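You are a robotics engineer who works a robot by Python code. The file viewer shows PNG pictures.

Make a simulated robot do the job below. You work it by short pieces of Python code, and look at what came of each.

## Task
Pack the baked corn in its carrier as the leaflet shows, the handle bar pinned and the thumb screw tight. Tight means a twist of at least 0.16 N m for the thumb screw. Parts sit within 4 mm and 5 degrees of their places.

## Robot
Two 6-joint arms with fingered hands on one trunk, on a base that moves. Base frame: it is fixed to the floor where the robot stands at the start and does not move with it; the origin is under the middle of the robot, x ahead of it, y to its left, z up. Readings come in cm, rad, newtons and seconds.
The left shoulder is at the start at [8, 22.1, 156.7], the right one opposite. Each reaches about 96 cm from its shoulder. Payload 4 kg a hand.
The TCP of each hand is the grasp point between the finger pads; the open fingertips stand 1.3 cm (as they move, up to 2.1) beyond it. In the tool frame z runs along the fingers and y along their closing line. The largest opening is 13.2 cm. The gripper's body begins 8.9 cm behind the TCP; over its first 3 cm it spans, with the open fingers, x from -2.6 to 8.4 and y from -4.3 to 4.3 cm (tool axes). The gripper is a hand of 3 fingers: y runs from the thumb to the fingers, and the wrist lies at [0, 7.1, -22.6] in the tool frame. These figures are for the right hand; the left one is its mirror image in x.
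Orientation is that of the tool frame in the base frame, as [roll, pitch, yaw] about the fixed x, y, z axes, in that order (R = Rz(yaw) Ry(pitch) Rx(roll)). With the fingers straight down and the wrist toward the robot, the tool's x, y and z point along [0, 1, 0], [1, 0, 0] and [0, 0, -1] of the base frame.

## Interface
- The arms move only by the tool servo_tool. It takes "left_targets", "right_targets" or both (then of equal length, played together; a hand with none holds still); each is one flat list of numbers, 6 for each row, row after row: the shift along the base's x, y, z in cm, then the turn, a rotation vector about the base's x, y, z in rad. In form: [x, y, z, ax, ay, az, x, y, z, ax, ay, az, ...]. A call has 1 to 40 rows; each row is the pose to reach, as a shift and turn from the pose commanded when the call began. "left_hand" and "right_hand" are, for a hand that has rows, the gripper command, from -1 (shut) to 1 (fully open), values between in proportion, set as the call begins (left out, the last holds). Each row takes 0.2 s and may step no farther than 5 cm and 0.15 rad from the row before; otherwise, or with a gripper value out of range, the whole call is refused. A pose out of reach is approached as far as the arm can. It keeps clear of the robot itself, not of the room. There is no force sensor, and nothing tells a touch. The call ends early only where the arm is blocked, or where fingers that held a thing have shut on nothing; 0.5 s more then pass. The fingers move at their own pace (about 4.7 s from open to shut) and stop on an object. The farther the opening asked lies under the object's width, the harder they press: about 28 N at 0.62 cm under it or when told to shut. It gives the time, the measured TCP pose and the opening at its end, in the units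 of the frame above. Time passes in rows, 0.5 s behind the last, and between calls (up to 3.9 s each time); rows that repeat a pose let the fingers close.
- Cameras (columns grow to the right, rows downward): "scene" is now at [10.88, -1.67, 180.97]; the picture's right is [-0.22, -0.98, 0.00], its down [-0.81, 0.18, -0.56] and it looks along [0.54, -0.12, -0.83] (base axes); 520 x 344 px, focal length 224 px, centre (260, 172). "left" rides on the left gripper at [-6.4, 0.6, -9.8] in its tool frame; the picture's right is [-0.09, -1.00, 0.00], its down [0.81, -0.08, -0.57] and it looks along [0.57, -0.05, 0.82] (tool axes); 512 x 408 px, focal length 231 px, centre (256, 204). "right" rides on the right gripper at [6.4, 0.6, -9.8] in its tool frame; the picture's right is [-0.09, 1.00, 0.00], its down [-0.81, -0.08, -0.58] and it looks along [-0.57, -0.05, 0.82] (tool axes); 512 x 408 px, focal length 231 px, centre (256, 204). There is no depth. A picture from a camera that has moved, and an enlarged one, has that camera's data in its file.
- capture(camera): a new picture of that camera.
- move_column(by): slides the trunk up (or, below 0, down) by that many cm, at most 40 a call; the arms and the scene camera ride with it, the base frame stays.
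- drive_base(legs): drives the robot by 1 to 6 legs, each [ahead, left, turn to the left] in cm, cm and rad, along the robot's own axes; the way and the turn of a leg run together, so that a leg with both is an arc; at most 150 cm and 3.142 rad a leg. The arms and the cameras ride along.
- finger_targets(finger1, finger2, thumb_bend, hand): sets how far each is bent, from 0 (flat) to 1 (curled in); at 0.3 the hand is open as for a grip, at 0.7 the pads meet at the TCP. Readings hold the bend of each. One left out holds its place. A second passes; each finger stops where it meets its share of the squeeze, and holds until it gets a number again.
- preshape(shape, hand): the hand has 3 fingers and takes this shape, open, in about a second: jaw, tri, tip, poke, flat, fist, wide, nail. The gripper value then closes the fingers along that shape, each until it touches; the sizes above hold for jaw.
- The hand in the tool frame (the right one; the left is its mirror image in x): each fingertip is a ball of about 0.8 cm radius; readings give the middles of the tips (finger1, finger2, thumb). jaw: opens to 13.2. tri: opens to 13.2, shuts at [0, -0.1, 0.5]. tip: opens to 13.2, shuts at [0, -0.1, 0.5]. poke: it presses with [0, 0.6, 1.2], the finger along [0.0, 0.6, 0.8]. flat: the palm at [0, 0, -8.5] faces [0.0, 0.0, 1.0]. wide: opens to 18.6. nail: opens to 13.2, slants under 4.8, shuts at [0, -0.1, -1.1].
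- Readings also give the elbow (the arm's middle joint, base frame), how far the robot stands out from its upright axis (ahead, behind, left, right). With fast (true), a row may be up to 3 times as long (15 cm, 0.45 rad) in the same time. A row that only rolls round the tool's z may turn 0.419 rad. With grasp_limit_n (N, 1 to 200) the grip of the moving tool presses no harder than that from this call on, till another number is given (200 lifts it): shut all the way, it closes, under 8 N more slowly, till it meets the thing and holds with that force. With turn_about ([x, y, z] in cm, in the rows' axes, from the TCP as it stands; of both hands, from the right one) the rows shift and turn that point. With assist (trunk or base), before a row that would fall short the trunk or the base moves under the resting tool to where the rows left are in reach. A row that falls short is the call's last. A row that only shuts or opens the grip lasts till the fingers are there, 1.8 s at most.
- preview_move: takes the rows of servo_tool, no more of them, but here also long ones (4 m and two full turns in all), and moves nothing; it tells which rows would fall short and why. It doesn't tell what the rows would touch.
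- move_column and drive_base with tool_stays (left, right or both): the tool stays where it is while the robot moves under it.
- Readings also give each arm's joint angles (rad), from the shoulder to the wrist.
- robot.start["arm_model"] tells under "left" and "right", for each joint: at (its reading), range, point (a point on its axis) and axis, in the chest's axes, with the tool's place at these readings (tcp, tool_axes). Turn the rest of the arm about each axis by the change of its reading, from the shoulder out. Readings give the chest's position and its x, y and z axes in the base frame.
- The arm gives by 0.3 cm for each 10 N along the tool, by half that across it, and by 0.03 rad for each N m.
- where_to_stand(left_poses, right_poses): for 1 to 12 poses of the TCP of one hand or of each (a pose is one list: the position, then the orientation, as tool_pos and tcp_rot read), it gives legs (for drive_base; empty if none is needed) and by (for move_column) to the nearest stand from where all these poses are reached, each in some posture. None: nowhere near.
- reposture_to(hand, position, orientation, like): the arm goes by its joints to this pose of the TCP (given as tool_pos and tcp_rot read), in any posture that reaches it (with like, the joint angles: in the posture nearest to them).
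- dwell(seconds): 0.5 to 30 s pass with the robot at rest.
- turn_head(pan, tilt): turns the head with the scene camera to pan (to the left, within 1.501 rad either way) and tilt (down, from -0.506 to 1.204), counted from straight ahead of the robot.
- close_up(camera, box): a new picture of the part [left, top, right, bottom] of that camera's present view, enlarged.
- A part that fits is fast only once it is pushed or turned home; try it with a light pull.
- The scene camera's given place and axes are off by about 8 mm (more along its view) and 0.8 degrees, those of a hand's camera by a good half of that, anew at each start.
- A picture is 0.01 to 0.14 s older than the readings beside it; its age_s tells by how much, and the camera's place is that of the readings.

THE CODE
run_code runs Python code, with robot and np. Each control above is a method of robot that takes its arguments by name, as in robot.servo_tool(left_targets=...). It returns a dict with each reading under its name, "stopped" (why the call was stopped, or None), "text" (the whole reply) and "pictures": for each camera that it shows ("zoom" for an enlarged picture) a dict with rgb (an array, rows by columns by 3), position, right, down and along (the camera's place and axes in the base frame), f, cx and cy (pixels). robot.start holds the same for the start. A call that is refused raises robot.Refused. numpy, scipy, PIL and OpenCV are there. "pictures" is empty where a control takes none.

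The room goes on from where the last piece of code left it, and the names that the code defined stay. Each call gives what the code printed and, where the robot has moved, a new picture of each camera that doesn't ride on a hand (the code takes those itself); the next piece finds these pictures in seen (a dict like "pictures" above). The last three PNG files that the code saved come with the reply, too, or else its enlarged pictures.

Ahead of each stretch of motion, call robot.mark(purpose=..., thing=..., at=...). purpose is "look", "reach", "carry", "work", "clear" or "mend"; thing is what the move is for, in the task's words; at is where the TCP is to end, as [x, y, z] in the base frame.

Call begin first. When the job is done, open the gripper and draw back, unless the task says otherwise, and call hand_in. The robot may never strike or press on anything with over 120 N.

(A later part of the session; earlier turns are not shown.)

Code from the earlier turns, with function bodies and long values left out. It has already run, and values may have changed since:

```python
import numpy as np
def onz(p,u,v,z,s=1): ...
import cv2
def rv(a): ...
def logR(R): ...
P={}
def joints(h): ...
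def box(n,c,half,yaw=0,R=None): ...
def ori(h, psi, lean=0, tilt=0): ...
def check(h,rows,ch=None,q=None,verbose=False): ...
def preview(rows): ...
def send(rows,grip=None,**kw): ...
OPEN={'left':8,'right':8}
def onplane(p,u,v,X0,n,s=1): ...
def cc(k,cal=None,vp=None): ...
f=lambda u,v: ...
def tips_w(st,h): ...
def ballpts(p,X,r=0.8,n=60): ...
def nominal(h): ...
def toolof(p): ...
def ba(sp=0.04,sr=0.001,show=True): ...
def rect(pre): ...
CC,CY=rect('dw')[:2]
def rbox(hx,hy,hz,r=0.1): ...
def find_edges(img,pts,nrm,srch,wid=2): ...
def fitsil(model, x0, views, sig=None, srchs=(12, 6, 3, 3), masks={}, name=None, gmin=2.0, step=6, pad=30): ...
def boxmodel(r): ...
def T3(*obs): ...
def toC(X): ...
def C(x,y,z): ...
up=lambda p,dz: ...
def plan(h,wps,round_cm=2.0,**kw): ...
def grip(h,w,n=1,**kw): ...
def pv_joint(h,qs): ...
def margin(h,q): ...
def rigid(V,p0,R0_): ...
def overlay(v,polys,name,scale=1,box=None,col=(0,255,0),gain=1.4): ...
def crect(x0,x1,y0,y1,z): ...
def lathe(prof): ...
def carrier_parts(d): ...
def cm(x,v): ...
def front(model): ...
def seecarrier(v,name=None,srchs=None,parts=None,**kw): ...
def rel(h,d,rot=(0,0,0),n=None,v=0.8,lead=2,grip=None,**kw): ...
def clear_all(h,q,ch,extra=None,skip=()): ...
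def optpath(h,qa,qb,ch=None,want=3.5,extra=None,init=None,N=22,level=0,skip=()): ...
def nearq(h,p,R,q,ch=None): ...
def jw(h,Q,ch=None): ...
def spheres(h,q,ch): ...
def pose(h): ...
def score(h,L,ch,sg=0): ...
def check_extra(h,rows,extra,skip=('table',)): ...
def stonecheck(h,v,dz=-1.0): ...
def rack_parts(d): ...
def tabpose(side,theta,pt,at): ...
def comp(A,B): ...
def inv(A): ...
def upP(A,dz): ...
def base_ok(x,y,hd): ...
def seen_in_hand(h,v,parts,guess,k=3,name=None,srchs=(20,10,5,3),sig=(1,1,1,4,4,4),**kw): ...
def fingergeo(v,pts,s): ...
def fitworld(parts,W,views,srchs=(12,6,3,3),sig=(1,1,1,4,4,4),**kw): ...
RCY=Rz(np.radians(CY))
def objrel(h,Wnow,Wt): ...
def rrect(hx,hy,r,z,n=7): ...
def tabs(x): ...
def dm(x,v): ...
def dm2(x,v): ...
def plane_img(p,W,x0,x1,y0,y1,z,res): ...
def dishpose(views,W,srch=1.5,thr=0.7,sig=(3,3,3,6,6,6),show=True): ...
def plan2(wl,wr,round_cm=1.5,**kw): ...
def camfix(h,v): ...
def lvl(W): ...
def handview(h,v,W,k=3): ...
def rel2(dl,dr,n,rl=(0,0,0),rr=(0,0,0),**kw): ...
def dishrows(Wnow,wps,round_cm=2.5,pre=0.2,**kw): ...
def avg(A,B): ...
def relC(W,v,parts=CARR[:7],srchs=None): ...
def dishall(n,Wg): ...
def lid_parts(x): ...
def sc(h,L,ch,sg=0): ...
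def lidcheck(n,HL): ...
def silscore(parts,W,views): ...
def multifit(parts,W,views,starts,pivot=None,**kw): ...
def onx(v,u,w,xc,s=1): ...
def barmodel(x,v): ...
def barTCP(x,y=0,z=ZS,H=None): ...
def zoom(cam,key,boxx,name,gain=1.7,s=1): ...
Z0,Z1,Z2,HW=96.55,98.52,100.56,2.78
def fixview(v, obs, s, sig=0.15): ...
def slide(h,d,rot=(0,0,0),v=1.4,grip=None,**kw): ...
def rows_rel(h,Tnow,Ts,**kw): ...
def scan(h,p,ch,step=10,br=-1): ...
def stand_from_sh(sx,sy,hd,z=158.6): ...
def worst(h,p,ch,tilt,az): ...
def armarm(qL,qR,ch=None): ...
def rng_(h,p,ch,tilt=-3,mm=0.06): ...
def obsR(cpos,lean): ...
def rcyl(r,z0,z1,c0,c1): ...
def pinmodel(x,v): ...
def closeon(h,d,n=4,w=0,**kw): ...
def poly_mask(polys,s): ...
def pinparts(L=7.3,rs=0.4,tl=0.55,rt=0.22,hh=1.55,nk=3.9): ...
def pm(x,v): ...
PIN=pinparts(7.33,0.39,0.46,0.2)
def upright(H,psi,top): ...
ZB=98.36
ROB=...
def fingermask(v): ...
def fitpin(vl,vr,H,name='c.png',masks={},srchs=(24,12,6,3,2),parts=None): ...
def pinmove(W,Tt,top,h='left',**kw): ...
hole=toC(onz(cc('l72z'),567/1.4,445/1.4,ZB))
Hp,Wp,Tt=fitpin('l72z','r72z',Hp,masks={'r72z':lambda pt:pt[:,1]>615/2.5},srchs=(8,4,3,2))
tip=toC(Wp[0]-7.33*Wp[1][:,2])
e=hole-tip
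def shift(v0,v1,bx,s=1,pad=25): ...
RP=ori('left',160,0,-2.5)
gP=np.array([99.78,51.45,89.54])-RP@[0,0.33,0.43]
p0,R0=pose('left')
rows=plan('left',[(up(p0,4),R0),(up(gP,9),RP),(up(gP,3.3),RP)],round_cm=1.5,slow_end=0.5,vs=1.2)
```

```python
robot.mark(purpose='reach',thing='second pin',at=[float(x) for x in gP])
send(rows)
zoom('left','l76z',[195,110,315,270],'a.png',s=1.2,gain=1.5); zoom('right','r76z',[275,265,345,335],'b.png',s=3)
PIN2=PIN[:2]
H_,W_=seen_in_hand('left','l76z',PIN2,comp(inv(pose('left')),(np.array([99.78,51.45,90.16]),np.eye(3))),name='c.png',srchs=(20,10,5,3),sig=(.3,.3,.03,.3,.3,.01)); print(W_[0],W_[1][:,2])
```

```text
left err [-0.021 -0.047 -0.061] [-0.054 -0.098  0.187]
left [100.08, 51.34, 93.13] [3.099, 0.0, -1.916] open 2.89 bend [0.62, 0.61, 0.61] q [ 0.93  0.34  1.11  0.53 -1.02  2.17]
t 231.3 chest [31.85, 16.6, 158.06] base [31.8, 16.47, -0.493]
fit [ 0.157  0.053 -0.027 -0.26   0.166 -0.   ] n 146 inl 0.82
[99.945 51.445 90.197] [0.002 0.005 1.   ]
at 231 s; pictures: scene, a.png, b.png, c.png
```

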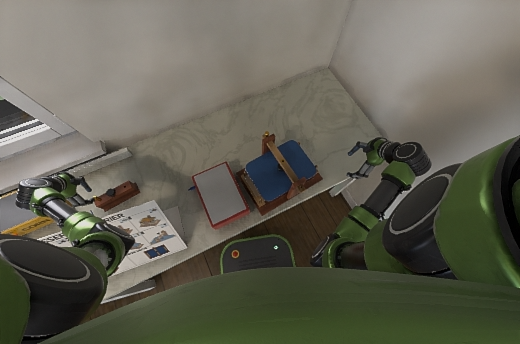

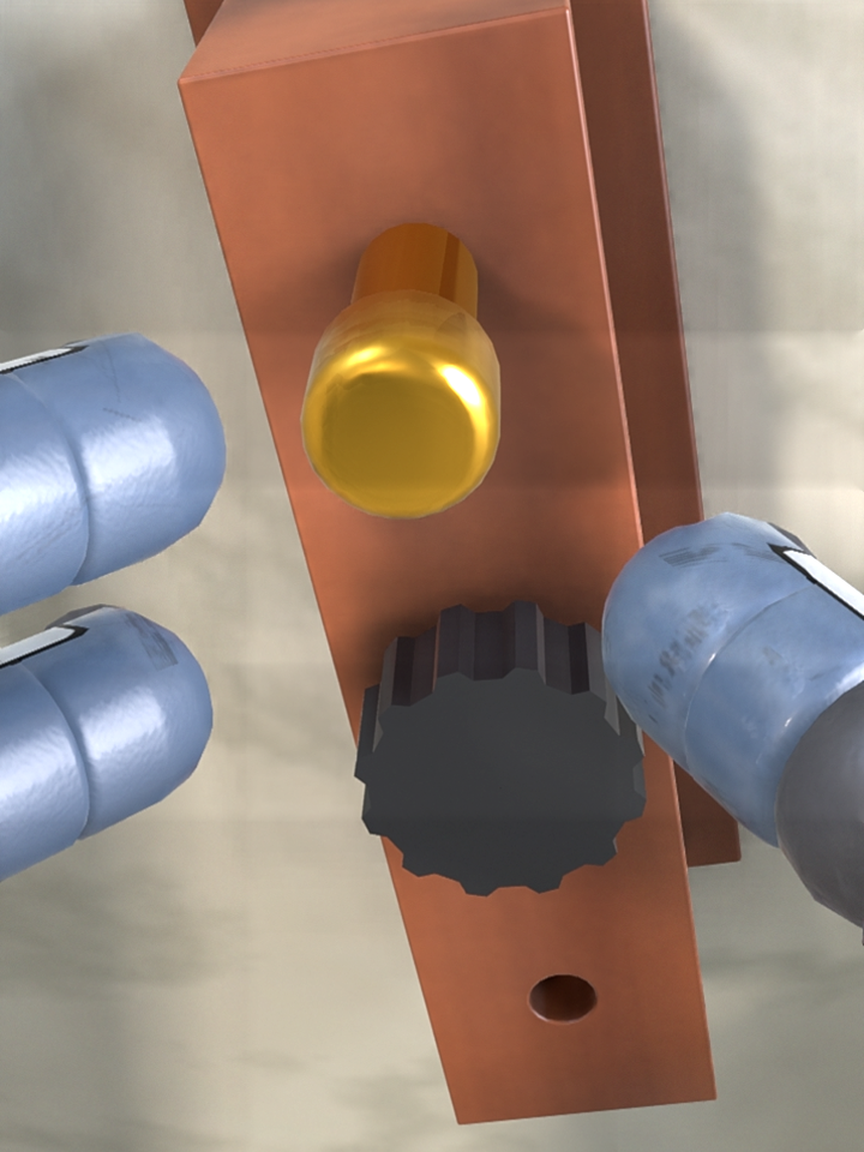

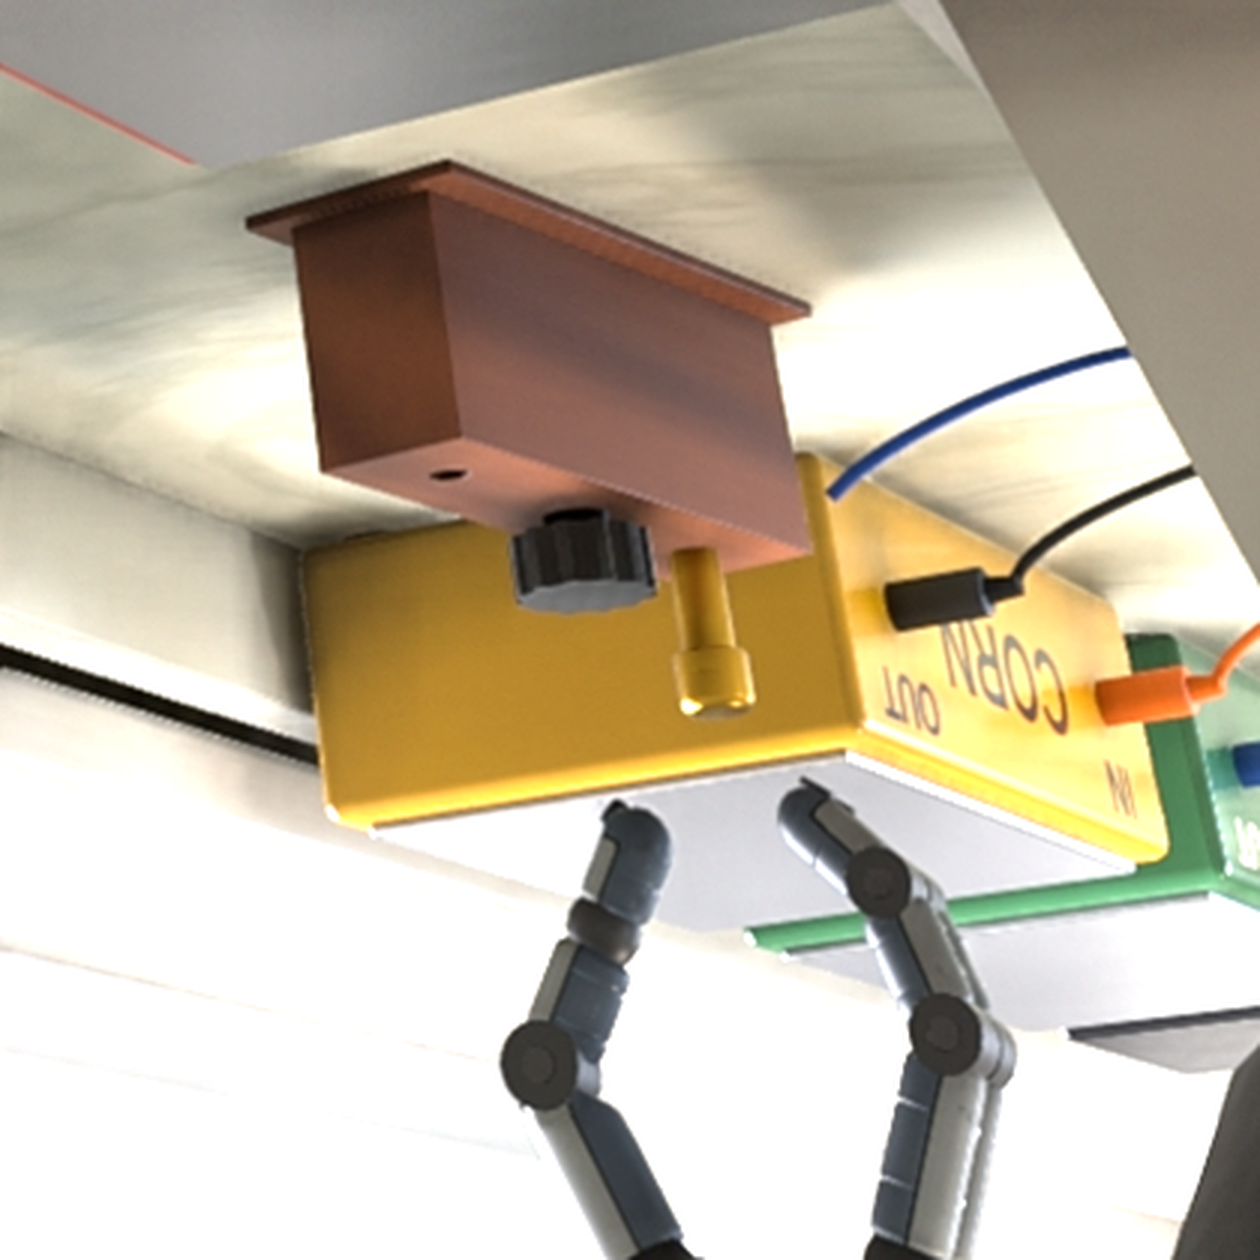

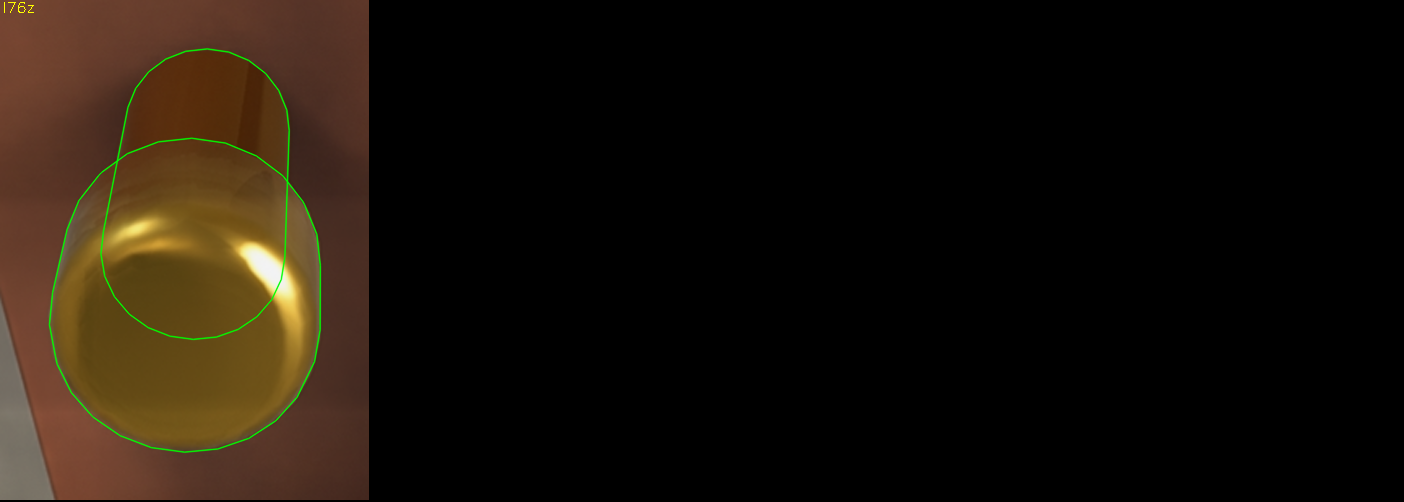

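```python
Tn=toolof(P['l76z']); gP=W_[0]-RP@[0,0.35,-0.25]
rel('left',gP-Tn[0],np.degrees(logR(RP@Tn[1].T)),n=4,lead=2)
zoom('left','l77z',[195,95,315,245],'a.png',s=1.4,gain=1.4)
Hp,Wp=seen_in_hand('left','l77z',PIN2,comp(inv(pose('left')),(W_[0],np.eye(3))),name='c.png',srchs=(20,10,5,3),sig=(.3,.3,.05,.3,.3,.01)); print(Hp[0],Hp[1][:,2])
```

```text
moved [-0.01   0.065 -3.216] [-0.029  0.023 -0.01 ]
left [100.08, 51.42, 89.93] [3.099, 0.0, -1.916] open 2.89 bend [0.62, 0.61, 0.61] q [ 0.93  0.38  0.94  0.58 -0.92  2.09]
t 232.7 chest [31.86, 16.61, 158.06] base [31.8, 16.47, -0.493]
fit [-0.186 -0.002  0.013 -0.236  0.092 -0.   ] n 177 inl 0.90
[ 0.02   0.339 -0.218] [-0.004  0.042 -0.999]
at 233 s; pictures: scene, a.png, c.png
```

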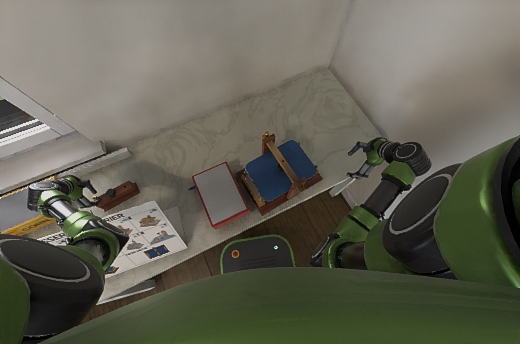

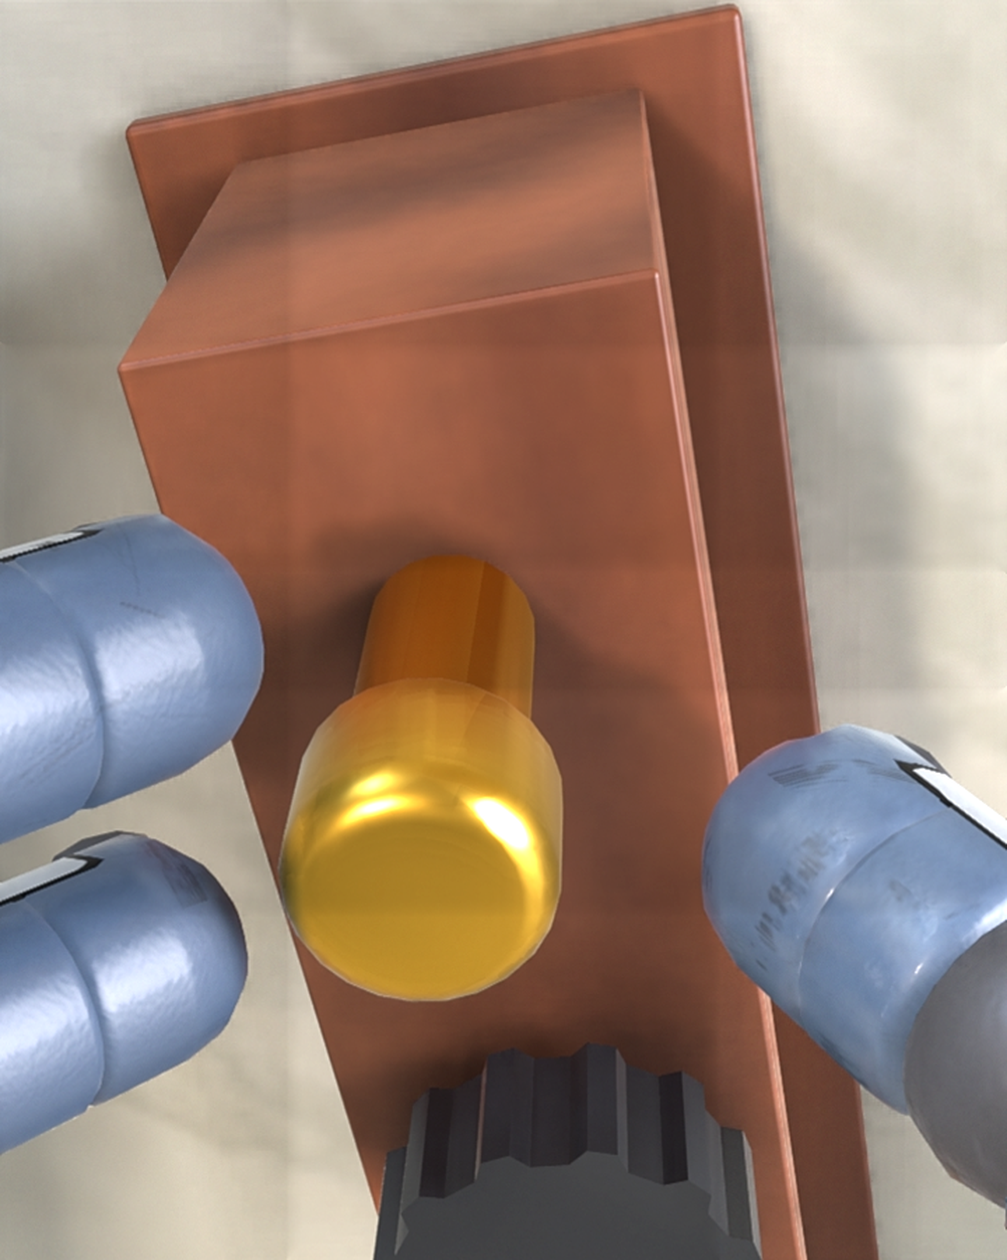

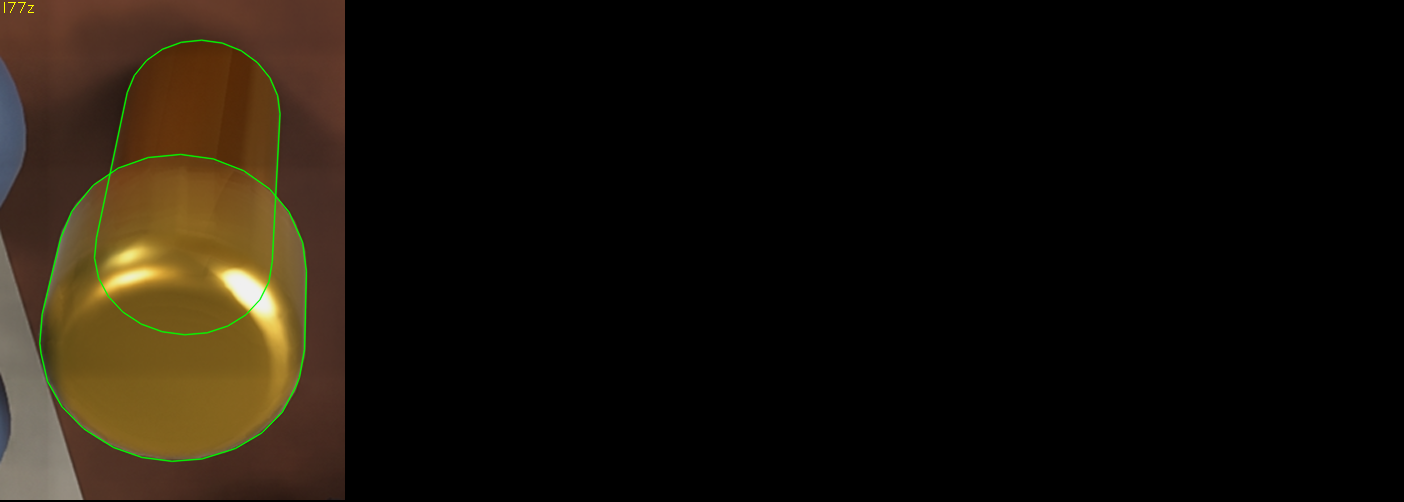

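```python
grip('left',0,1,grasp_limit_n=12)
zoom('left','l78z',[195,95,315,245],'a.png',s=1.4,gain=1.4)
Hp,Wp=seen_in_hand('left','l78z',PIN2,Hp,name='c.png',srchs=(12,6,3),sig=(.3,.3,.05,3,3,.01),masks={'l78z':fingermask('l78z')},gmin=1.0); print(Hp[0],Hp[1][:,2],Wp[1][:,2])
```

```text
left [100.08, 51.43, 89.89] [3.099, 0.0, -1.916] open 0.89 bend [0.69, 0.66, 0.68] q [ 0.93  0.38  0.94  0.58 -0.92  2.09]
t 234.0 chest [31.86, 16.61, 158.06] base [31.8, 16.47, -0.493]
[[-1.2, 1.16, 0.49], [1.2, 1.41, 0.47], [0.05, -1.26, 0.36]]
fit [-0.009 -0.036  0.01   0.277 -0.8   -0.   ] n 107 inl 0.88
[ 0.056  0.335 -0.228] [ 0.006  0.053 -0.999] [-0.013  0.     1.   ]
at 234 s; pictures: scene, a.png, c.png
```

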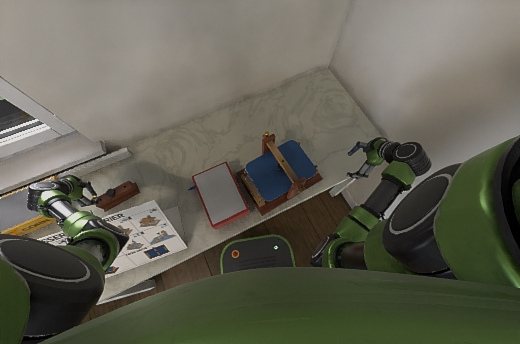

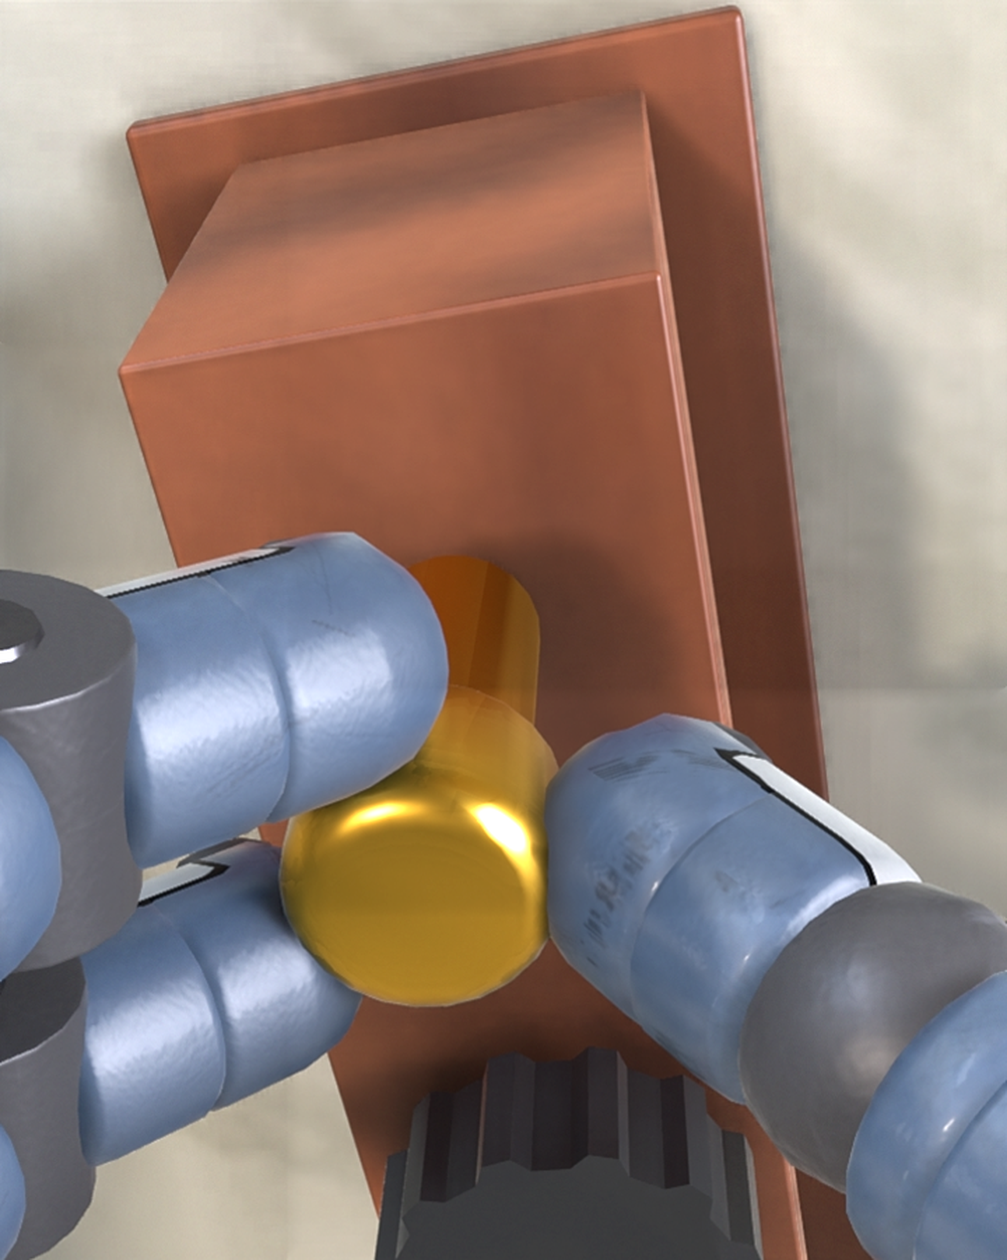

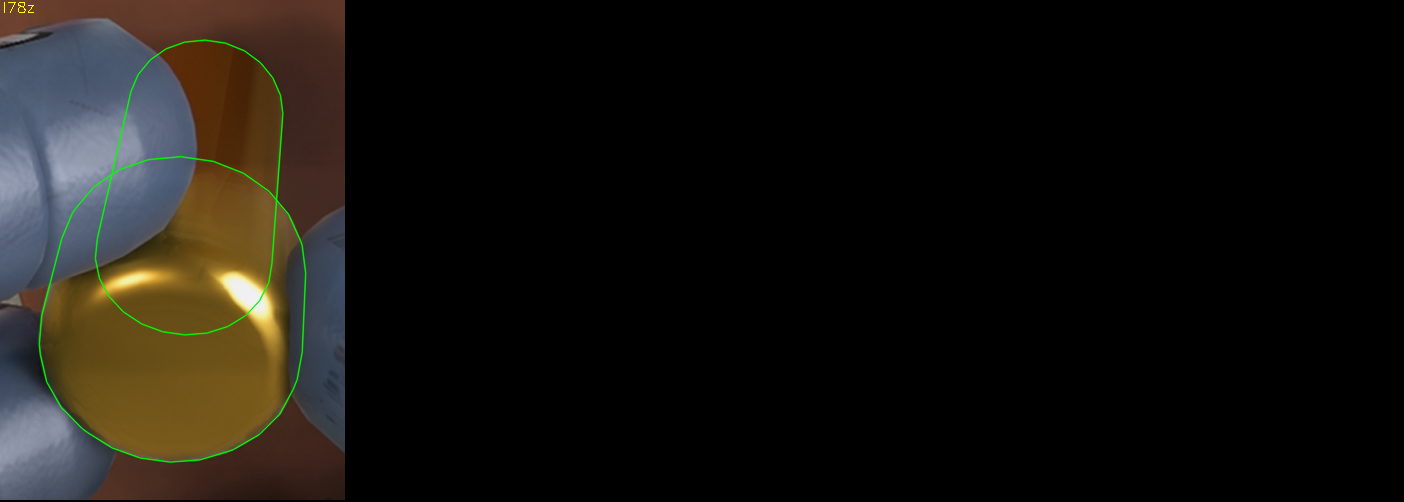

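```python
Hp=(Hp[0],rv([np.radians(-0.5),0,0])@Hp[1]); p0,R0=pose('left'); OPEN['left']=1
exP=np.array([np.r_[Hp[0]+Hp[1]@[0,0,-z],0.45] for z in(3,5,6.9)])
wps=[(up(p0,8.5),R0),upright(Hp,112,np.array([80,13,105.5])),upright(Hp,58,C(-13.2,0.7,ZB+7.33+5)),upright(Hp,55,C(-12.8,0,ZB+7.33+0.6))]
rows=plan('left',wps,round_cm=1.5,slow_end=0.8,slow_start=3.3,vs=1.0); check_extra('left',rows['left'][5:-4],exP,skip=('table','pins','holder')); preview(rows)
for p,R in rows['left'][:8]+rows['left'][-7:]: print(p+R@(Hp[0]+Hp[1]@[0,0,-7.33]),toC(p+R@(Hp[0]+Hp[1]@[0,0,-7.33])),armarm(nearq('left',p,R,joints('left')),joints('right')))
check('left',rows['left'][6:])
```

```text
left 30 rows; margin(j,row) (0.27, 1, 16) clear (-0.5, 'tip-pins', 0) maxstep 0.13 sing 0.94 q_end [-0.97  0.22  1.65  0.43 -1.37  2.44]
load (2.6, 'postF', 20)
every row is in reach
left fingertips at the last pose, as now bent (base frame): [[52.3, -17.6, 105.6], [50.6, -15.9, 105.6], [50.1, -18.7, 105.6]]
[99.784 51.44  83.817] [28.9   73.605 83.817] (32.9, 'upper', 'upper')
[99.784 51.44  84.786] [28.9   73.605 84.786] (32.8, 'upper', 'upper')
[99.784 51.44  85.755] [28.9   73.605 85.755] (32.7, 'upper', 'upper')
[99.783 51.44  86.861] [28.899 73.604 86.861] (32.7, 'upper', 'upper')
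[99.774 51.421 88.629] [28.892 73.585 88.629] (32.6, 'upper', 'upper')
[99.33  50.563 91.186] [28.538 72.686 91.186] (32.3, 'upper', 'upper')
[97.558 47.137 92.113] [27.128 69.095 92.113] (31.5, 'upper', 'upper')
[95.723 43.585 92.744] [25.668 65.374 92.744] (30.8, 'upper', 'upper')
[ 59.021  -8.067 101.85 ] [ -5.532  10.223 101.85 ] (18.2, 'brk', 'upper')
[ 56.19  -10.922 102.347] [ -8.054   7.093 102.347] (15.3, 'brk', 'fore')
[ 53.358 -13.779 102.843] [-10.577   3.959 102.843] (12.2, 'brk', 'fore')
[ 51.063 -16.187 102.881] [-12.613   1.329 102.881] (9.9, 'brk', 'fore')
[ 50.611 -17.083 101.166] [-12.97    0.391 101.166] (9.3, 'brk', 'fore')
[ 50.673 -17.326  99.913] [-12.884   0.156  99.913] (9.3, 'brk', 'fore')
[ 50.74  -17.489  98.96 ] [-12.8   -0.    98.96] (9.4, 'brk', 'fore')
left 24 rows; margin(j,row) (0.27, 1, 10) clear (4.3, 'tip-postF', 23) maxstep 0.50 sing 1.23 q_end [-0.97  0.22  1.65  0.43 -1.37  2.44]
at 234 s; pictures: scene
```

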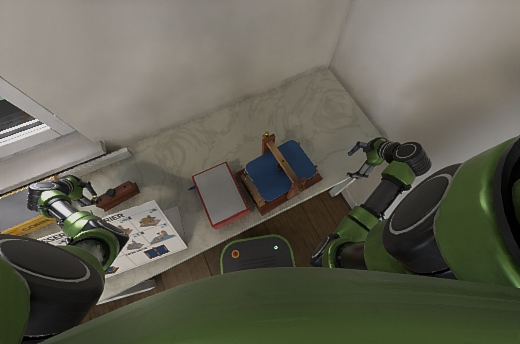

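```python
wps[2]=upright(Hp,58,C(-14.0,1.2,ZB+7.33+4.6))
rows=plan('left',wps,round_cm=1.5,slow_end=0.8,slow_start=3.3,vs=1.0)
robot.mark(purpose='carry',thing='second pin',at=[float(x) for x in C(-12.8,-0.3,102.1)])
send(rows)
zoom('left','l79z',[165,95,345,245],'a.png',s=1.4,gain=1.5); zoom('right','r79z',[290,205,380,335],'b.png',s=2);
```

```text
left 30 rows; margin(j,row) (0.27, 1, 16) clear (-0.5, 'tip-pins', 0) maxstep 0.13 sing 0.94 q_end [-0.97  0.22  1.65  0.43 -1.37  2.44]
left err [ 0.124  0.094 -0.105] [-0.124 -0.208 -0.386]
left [50.78, -17.78, 105.93] [3.097, 0.0, 2.524] open 0.76 bend [0.7, 0.67, 0.68] q [-0.97  0.21  1.67  0.43 -1.38  2.44]
t 241.4 chest [31.85, 16.31, 158.07] base [31.8, 16.47, -0.493]
at 241 s; pictures: scene, a.png, b.png
```

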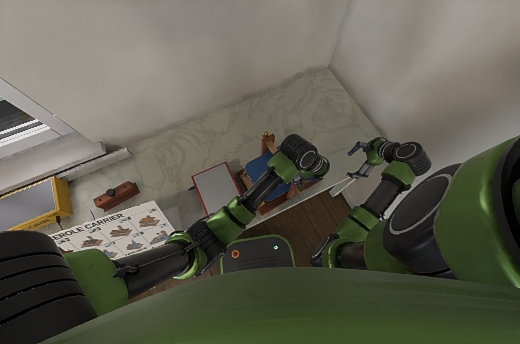

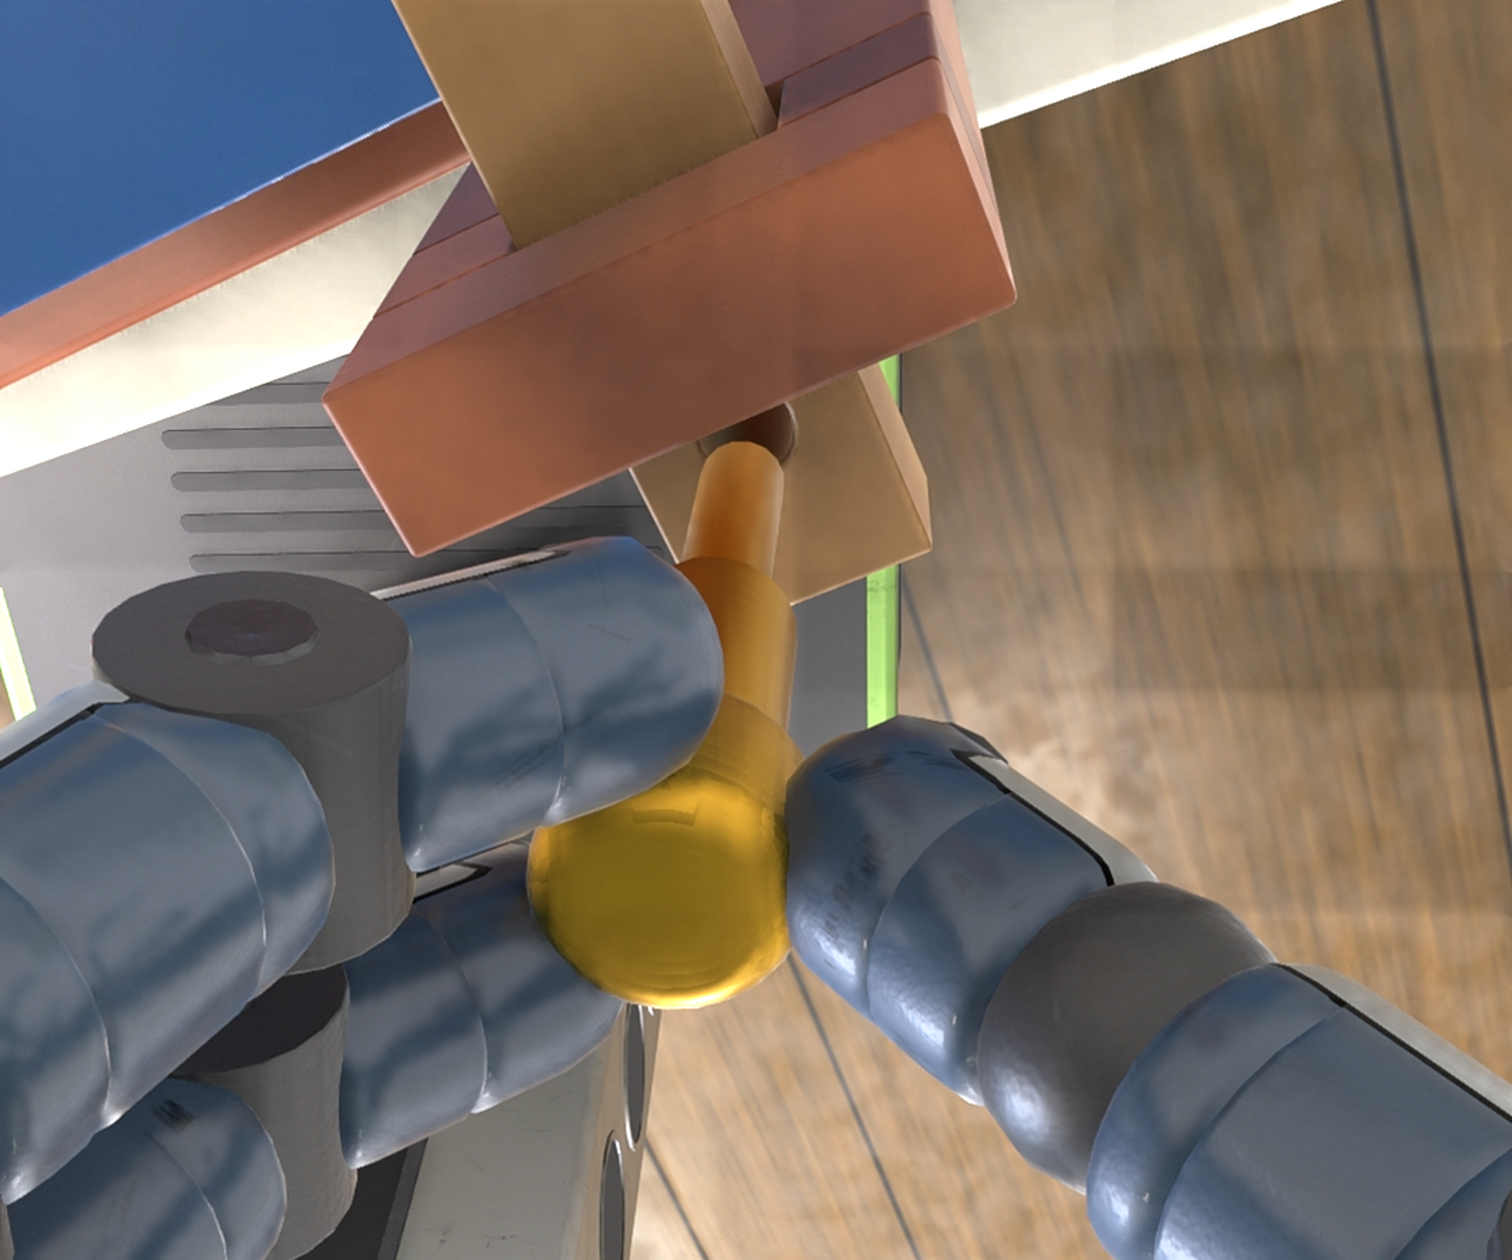

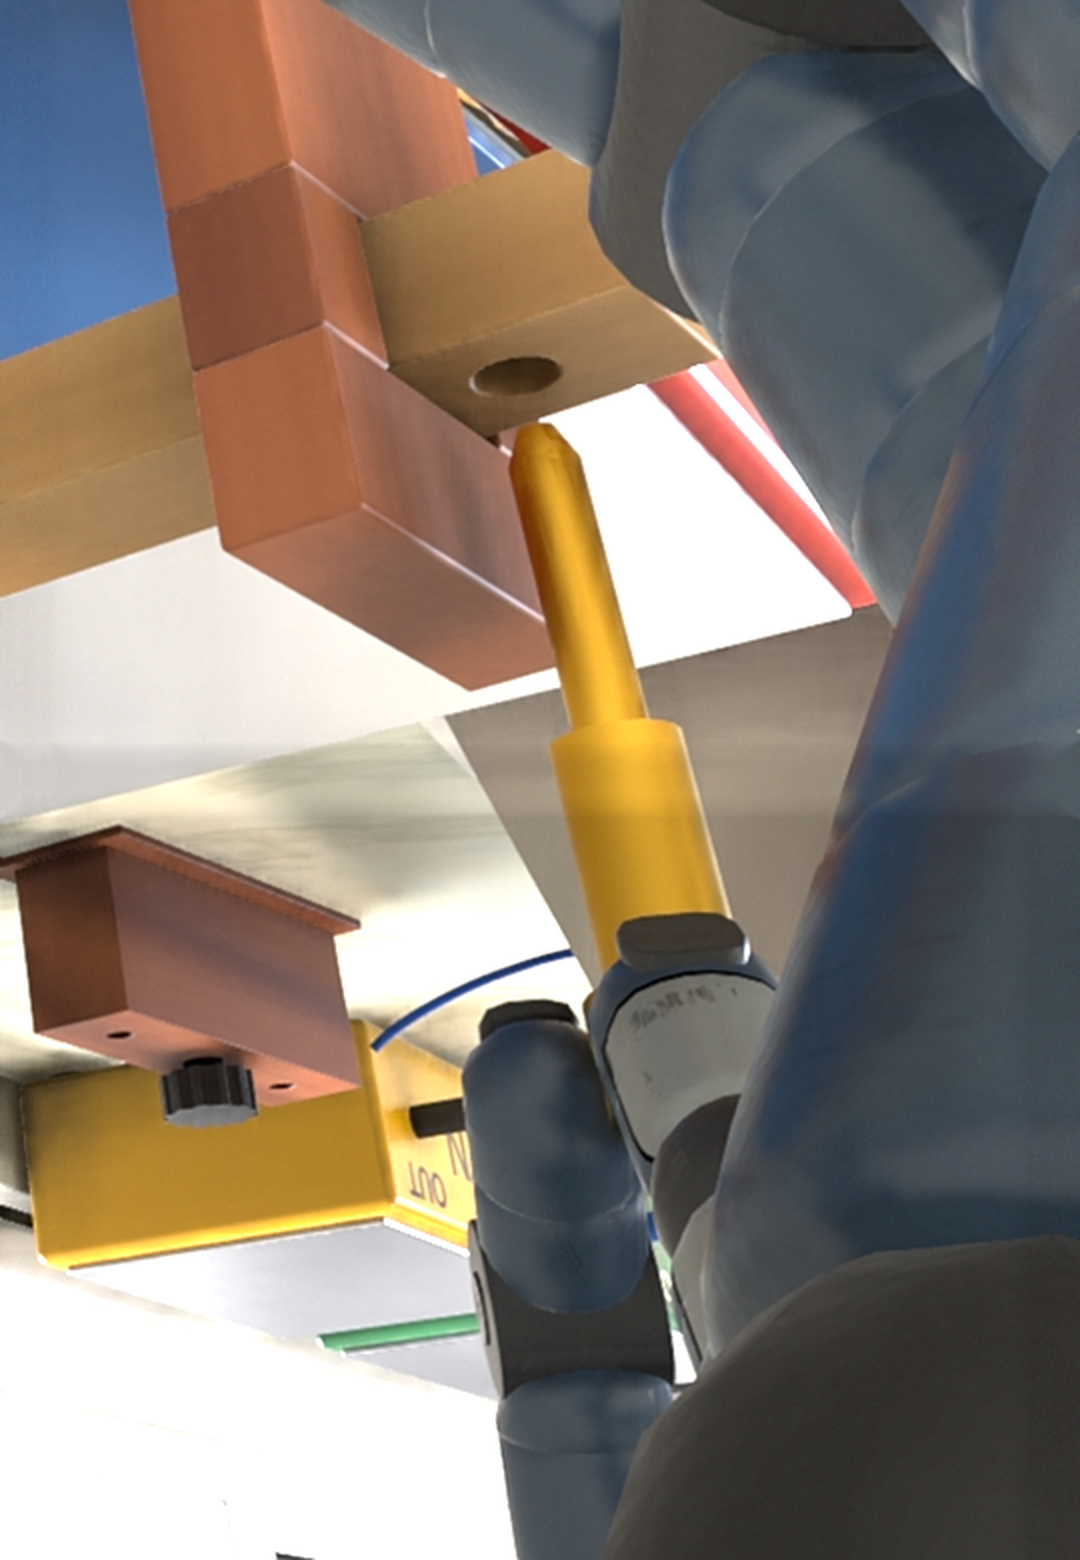

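```python
RFB=[((-11.86,-HW,Z0),(293,162)),((-10.27,-HW,Z0),(166,214)),((-11.86,-HW,Z1),(325,321)),((-10.27,-HW,Z1),(193,372)),((-11.86,-HW,Z2),(364,505)),((-10.27,-HW,Z2),(222,550)),((-10.27,HW,Z2),(472,692))]
fixview('r79z',RFB,2)
fixview('l79z',[((-10.27,HW,Z2),(321,398)),((-11.86,HW,Z2),(415,559)),((-11.86,-HW,Z2),(1019,301)),((-10.27,-HW,Z2),(946,110)),((-10.27,-HW,Z1),(938,56)),((-10.27,HW,Z1),(373,317)),((-10.27,HW,Z0),(413,254))],1.4)
hole=toC(onplane(cc('r79z'),516,376,C(0,-0.02,0),RCY[:,1],2)); print('hole',hole,toC(onz(cc('r79z'),516/2,376/2,ZB)),toC(onz(cc('l79z'),748/1.4,432/1.4,ZB)),toC(T3(('r79z',516,376,2),('l79z',748,432,1.4))[0]),toC(onz(cc('l79z'),932/1.4,550/1.4,ZB)))
Hp,Wp,Tt=fitpin('l79z','r79z',Hp,masks={'r79z':lambda pt:pt[:,1]<900/2},srchs=(20,10,4,3,2))
```

```text
r79z shift [ 0.097 -0.003  0.126] res [ 0.1 -0.6 -0.2 -0.7  0.7  0.9 -0.   0.1 -0.2 -0.2  0.7  0.4 -1.3  0.2]
l79z shift [0.016 0.086 0.047] res [ 0.4 -1.2  1.9 -0.3  0.1  1.5  0.4  0.3 -0.7 -1.4 -1.2  0.6 -1.2  0.5]
hole [-12.687  -0.02   98.406] [-12.654   0.073  98.36 ] [-12.695   0.092  98.36 ] [-12.673   0.078  98.37 ] [-14.516  -1.068  98.36 ]
fit [ 0.054  0.003  0.077 -1.258  0.782 -0.   ] n 383 inl 0.97
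top [-12.682   0.281 106.32 ] tip [-12.746   0.105  98.993] axis(C) deg [0.497 1.375]
in hand [ 0.015  0.372 -0.304] [ 0.007  0.07  -0.997]
at 241 s; pictures: c.png
```

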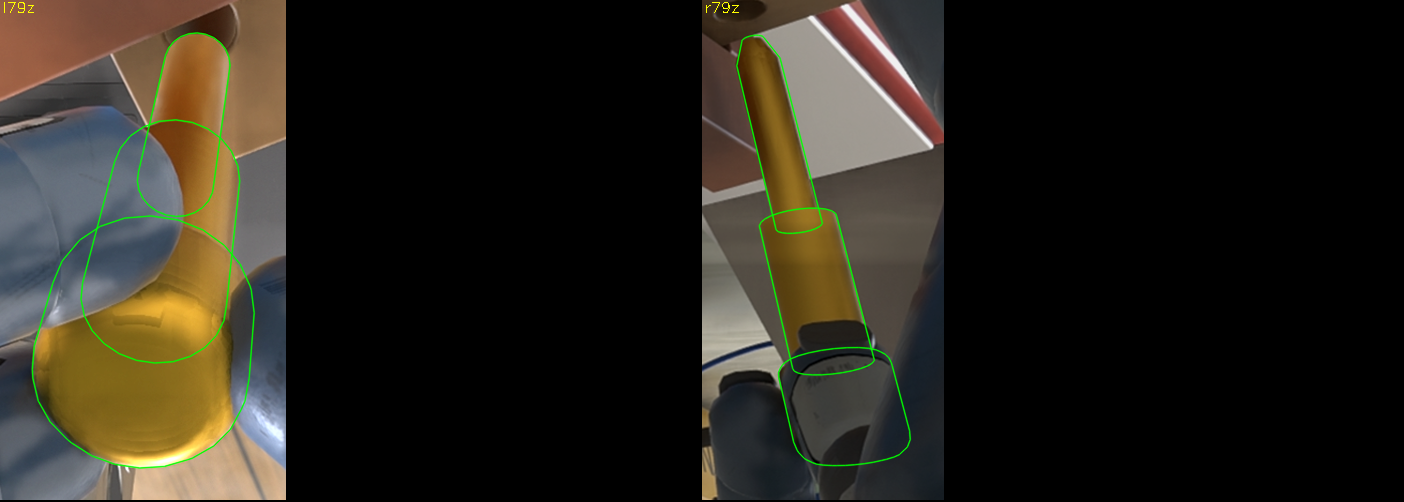

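```python
robot.mark(purpose='work',thing='second pin',at=[float(x) for x in C(-12.85,-0.25,102.0)])
pinmove(Wp,Tt,C(-12.68,0.08,ZB+3.9-0.1),n=8,lead=1)
zoom('left','l80z',[165,95,345,245],'a.png',s=1.4,gain=1.5); zoom('right','r80z',[290,205,380,335],'b.png',s=2);
```

```text
d(C) [ 0.005 -0.194 -4.169] [ 1.317 -0.636 -0.   ]
moved [-0.052 -0.182 -4.023] [ 1.666 -0.464  0.017]
left [50.68, -17.81, 102.01] [3.068, -0.012, 2.524] open 0.83 bend [0.7, 0.67, 0.68] q [-0.97  0.22  1.55  0.42 -1.3   2.4 ]
t 243.4 chest [31.85, 16.31, 158.08] base [31.8, 16.47, -0.493]
at 243 s; pictures: scene, a.png, b.png
```

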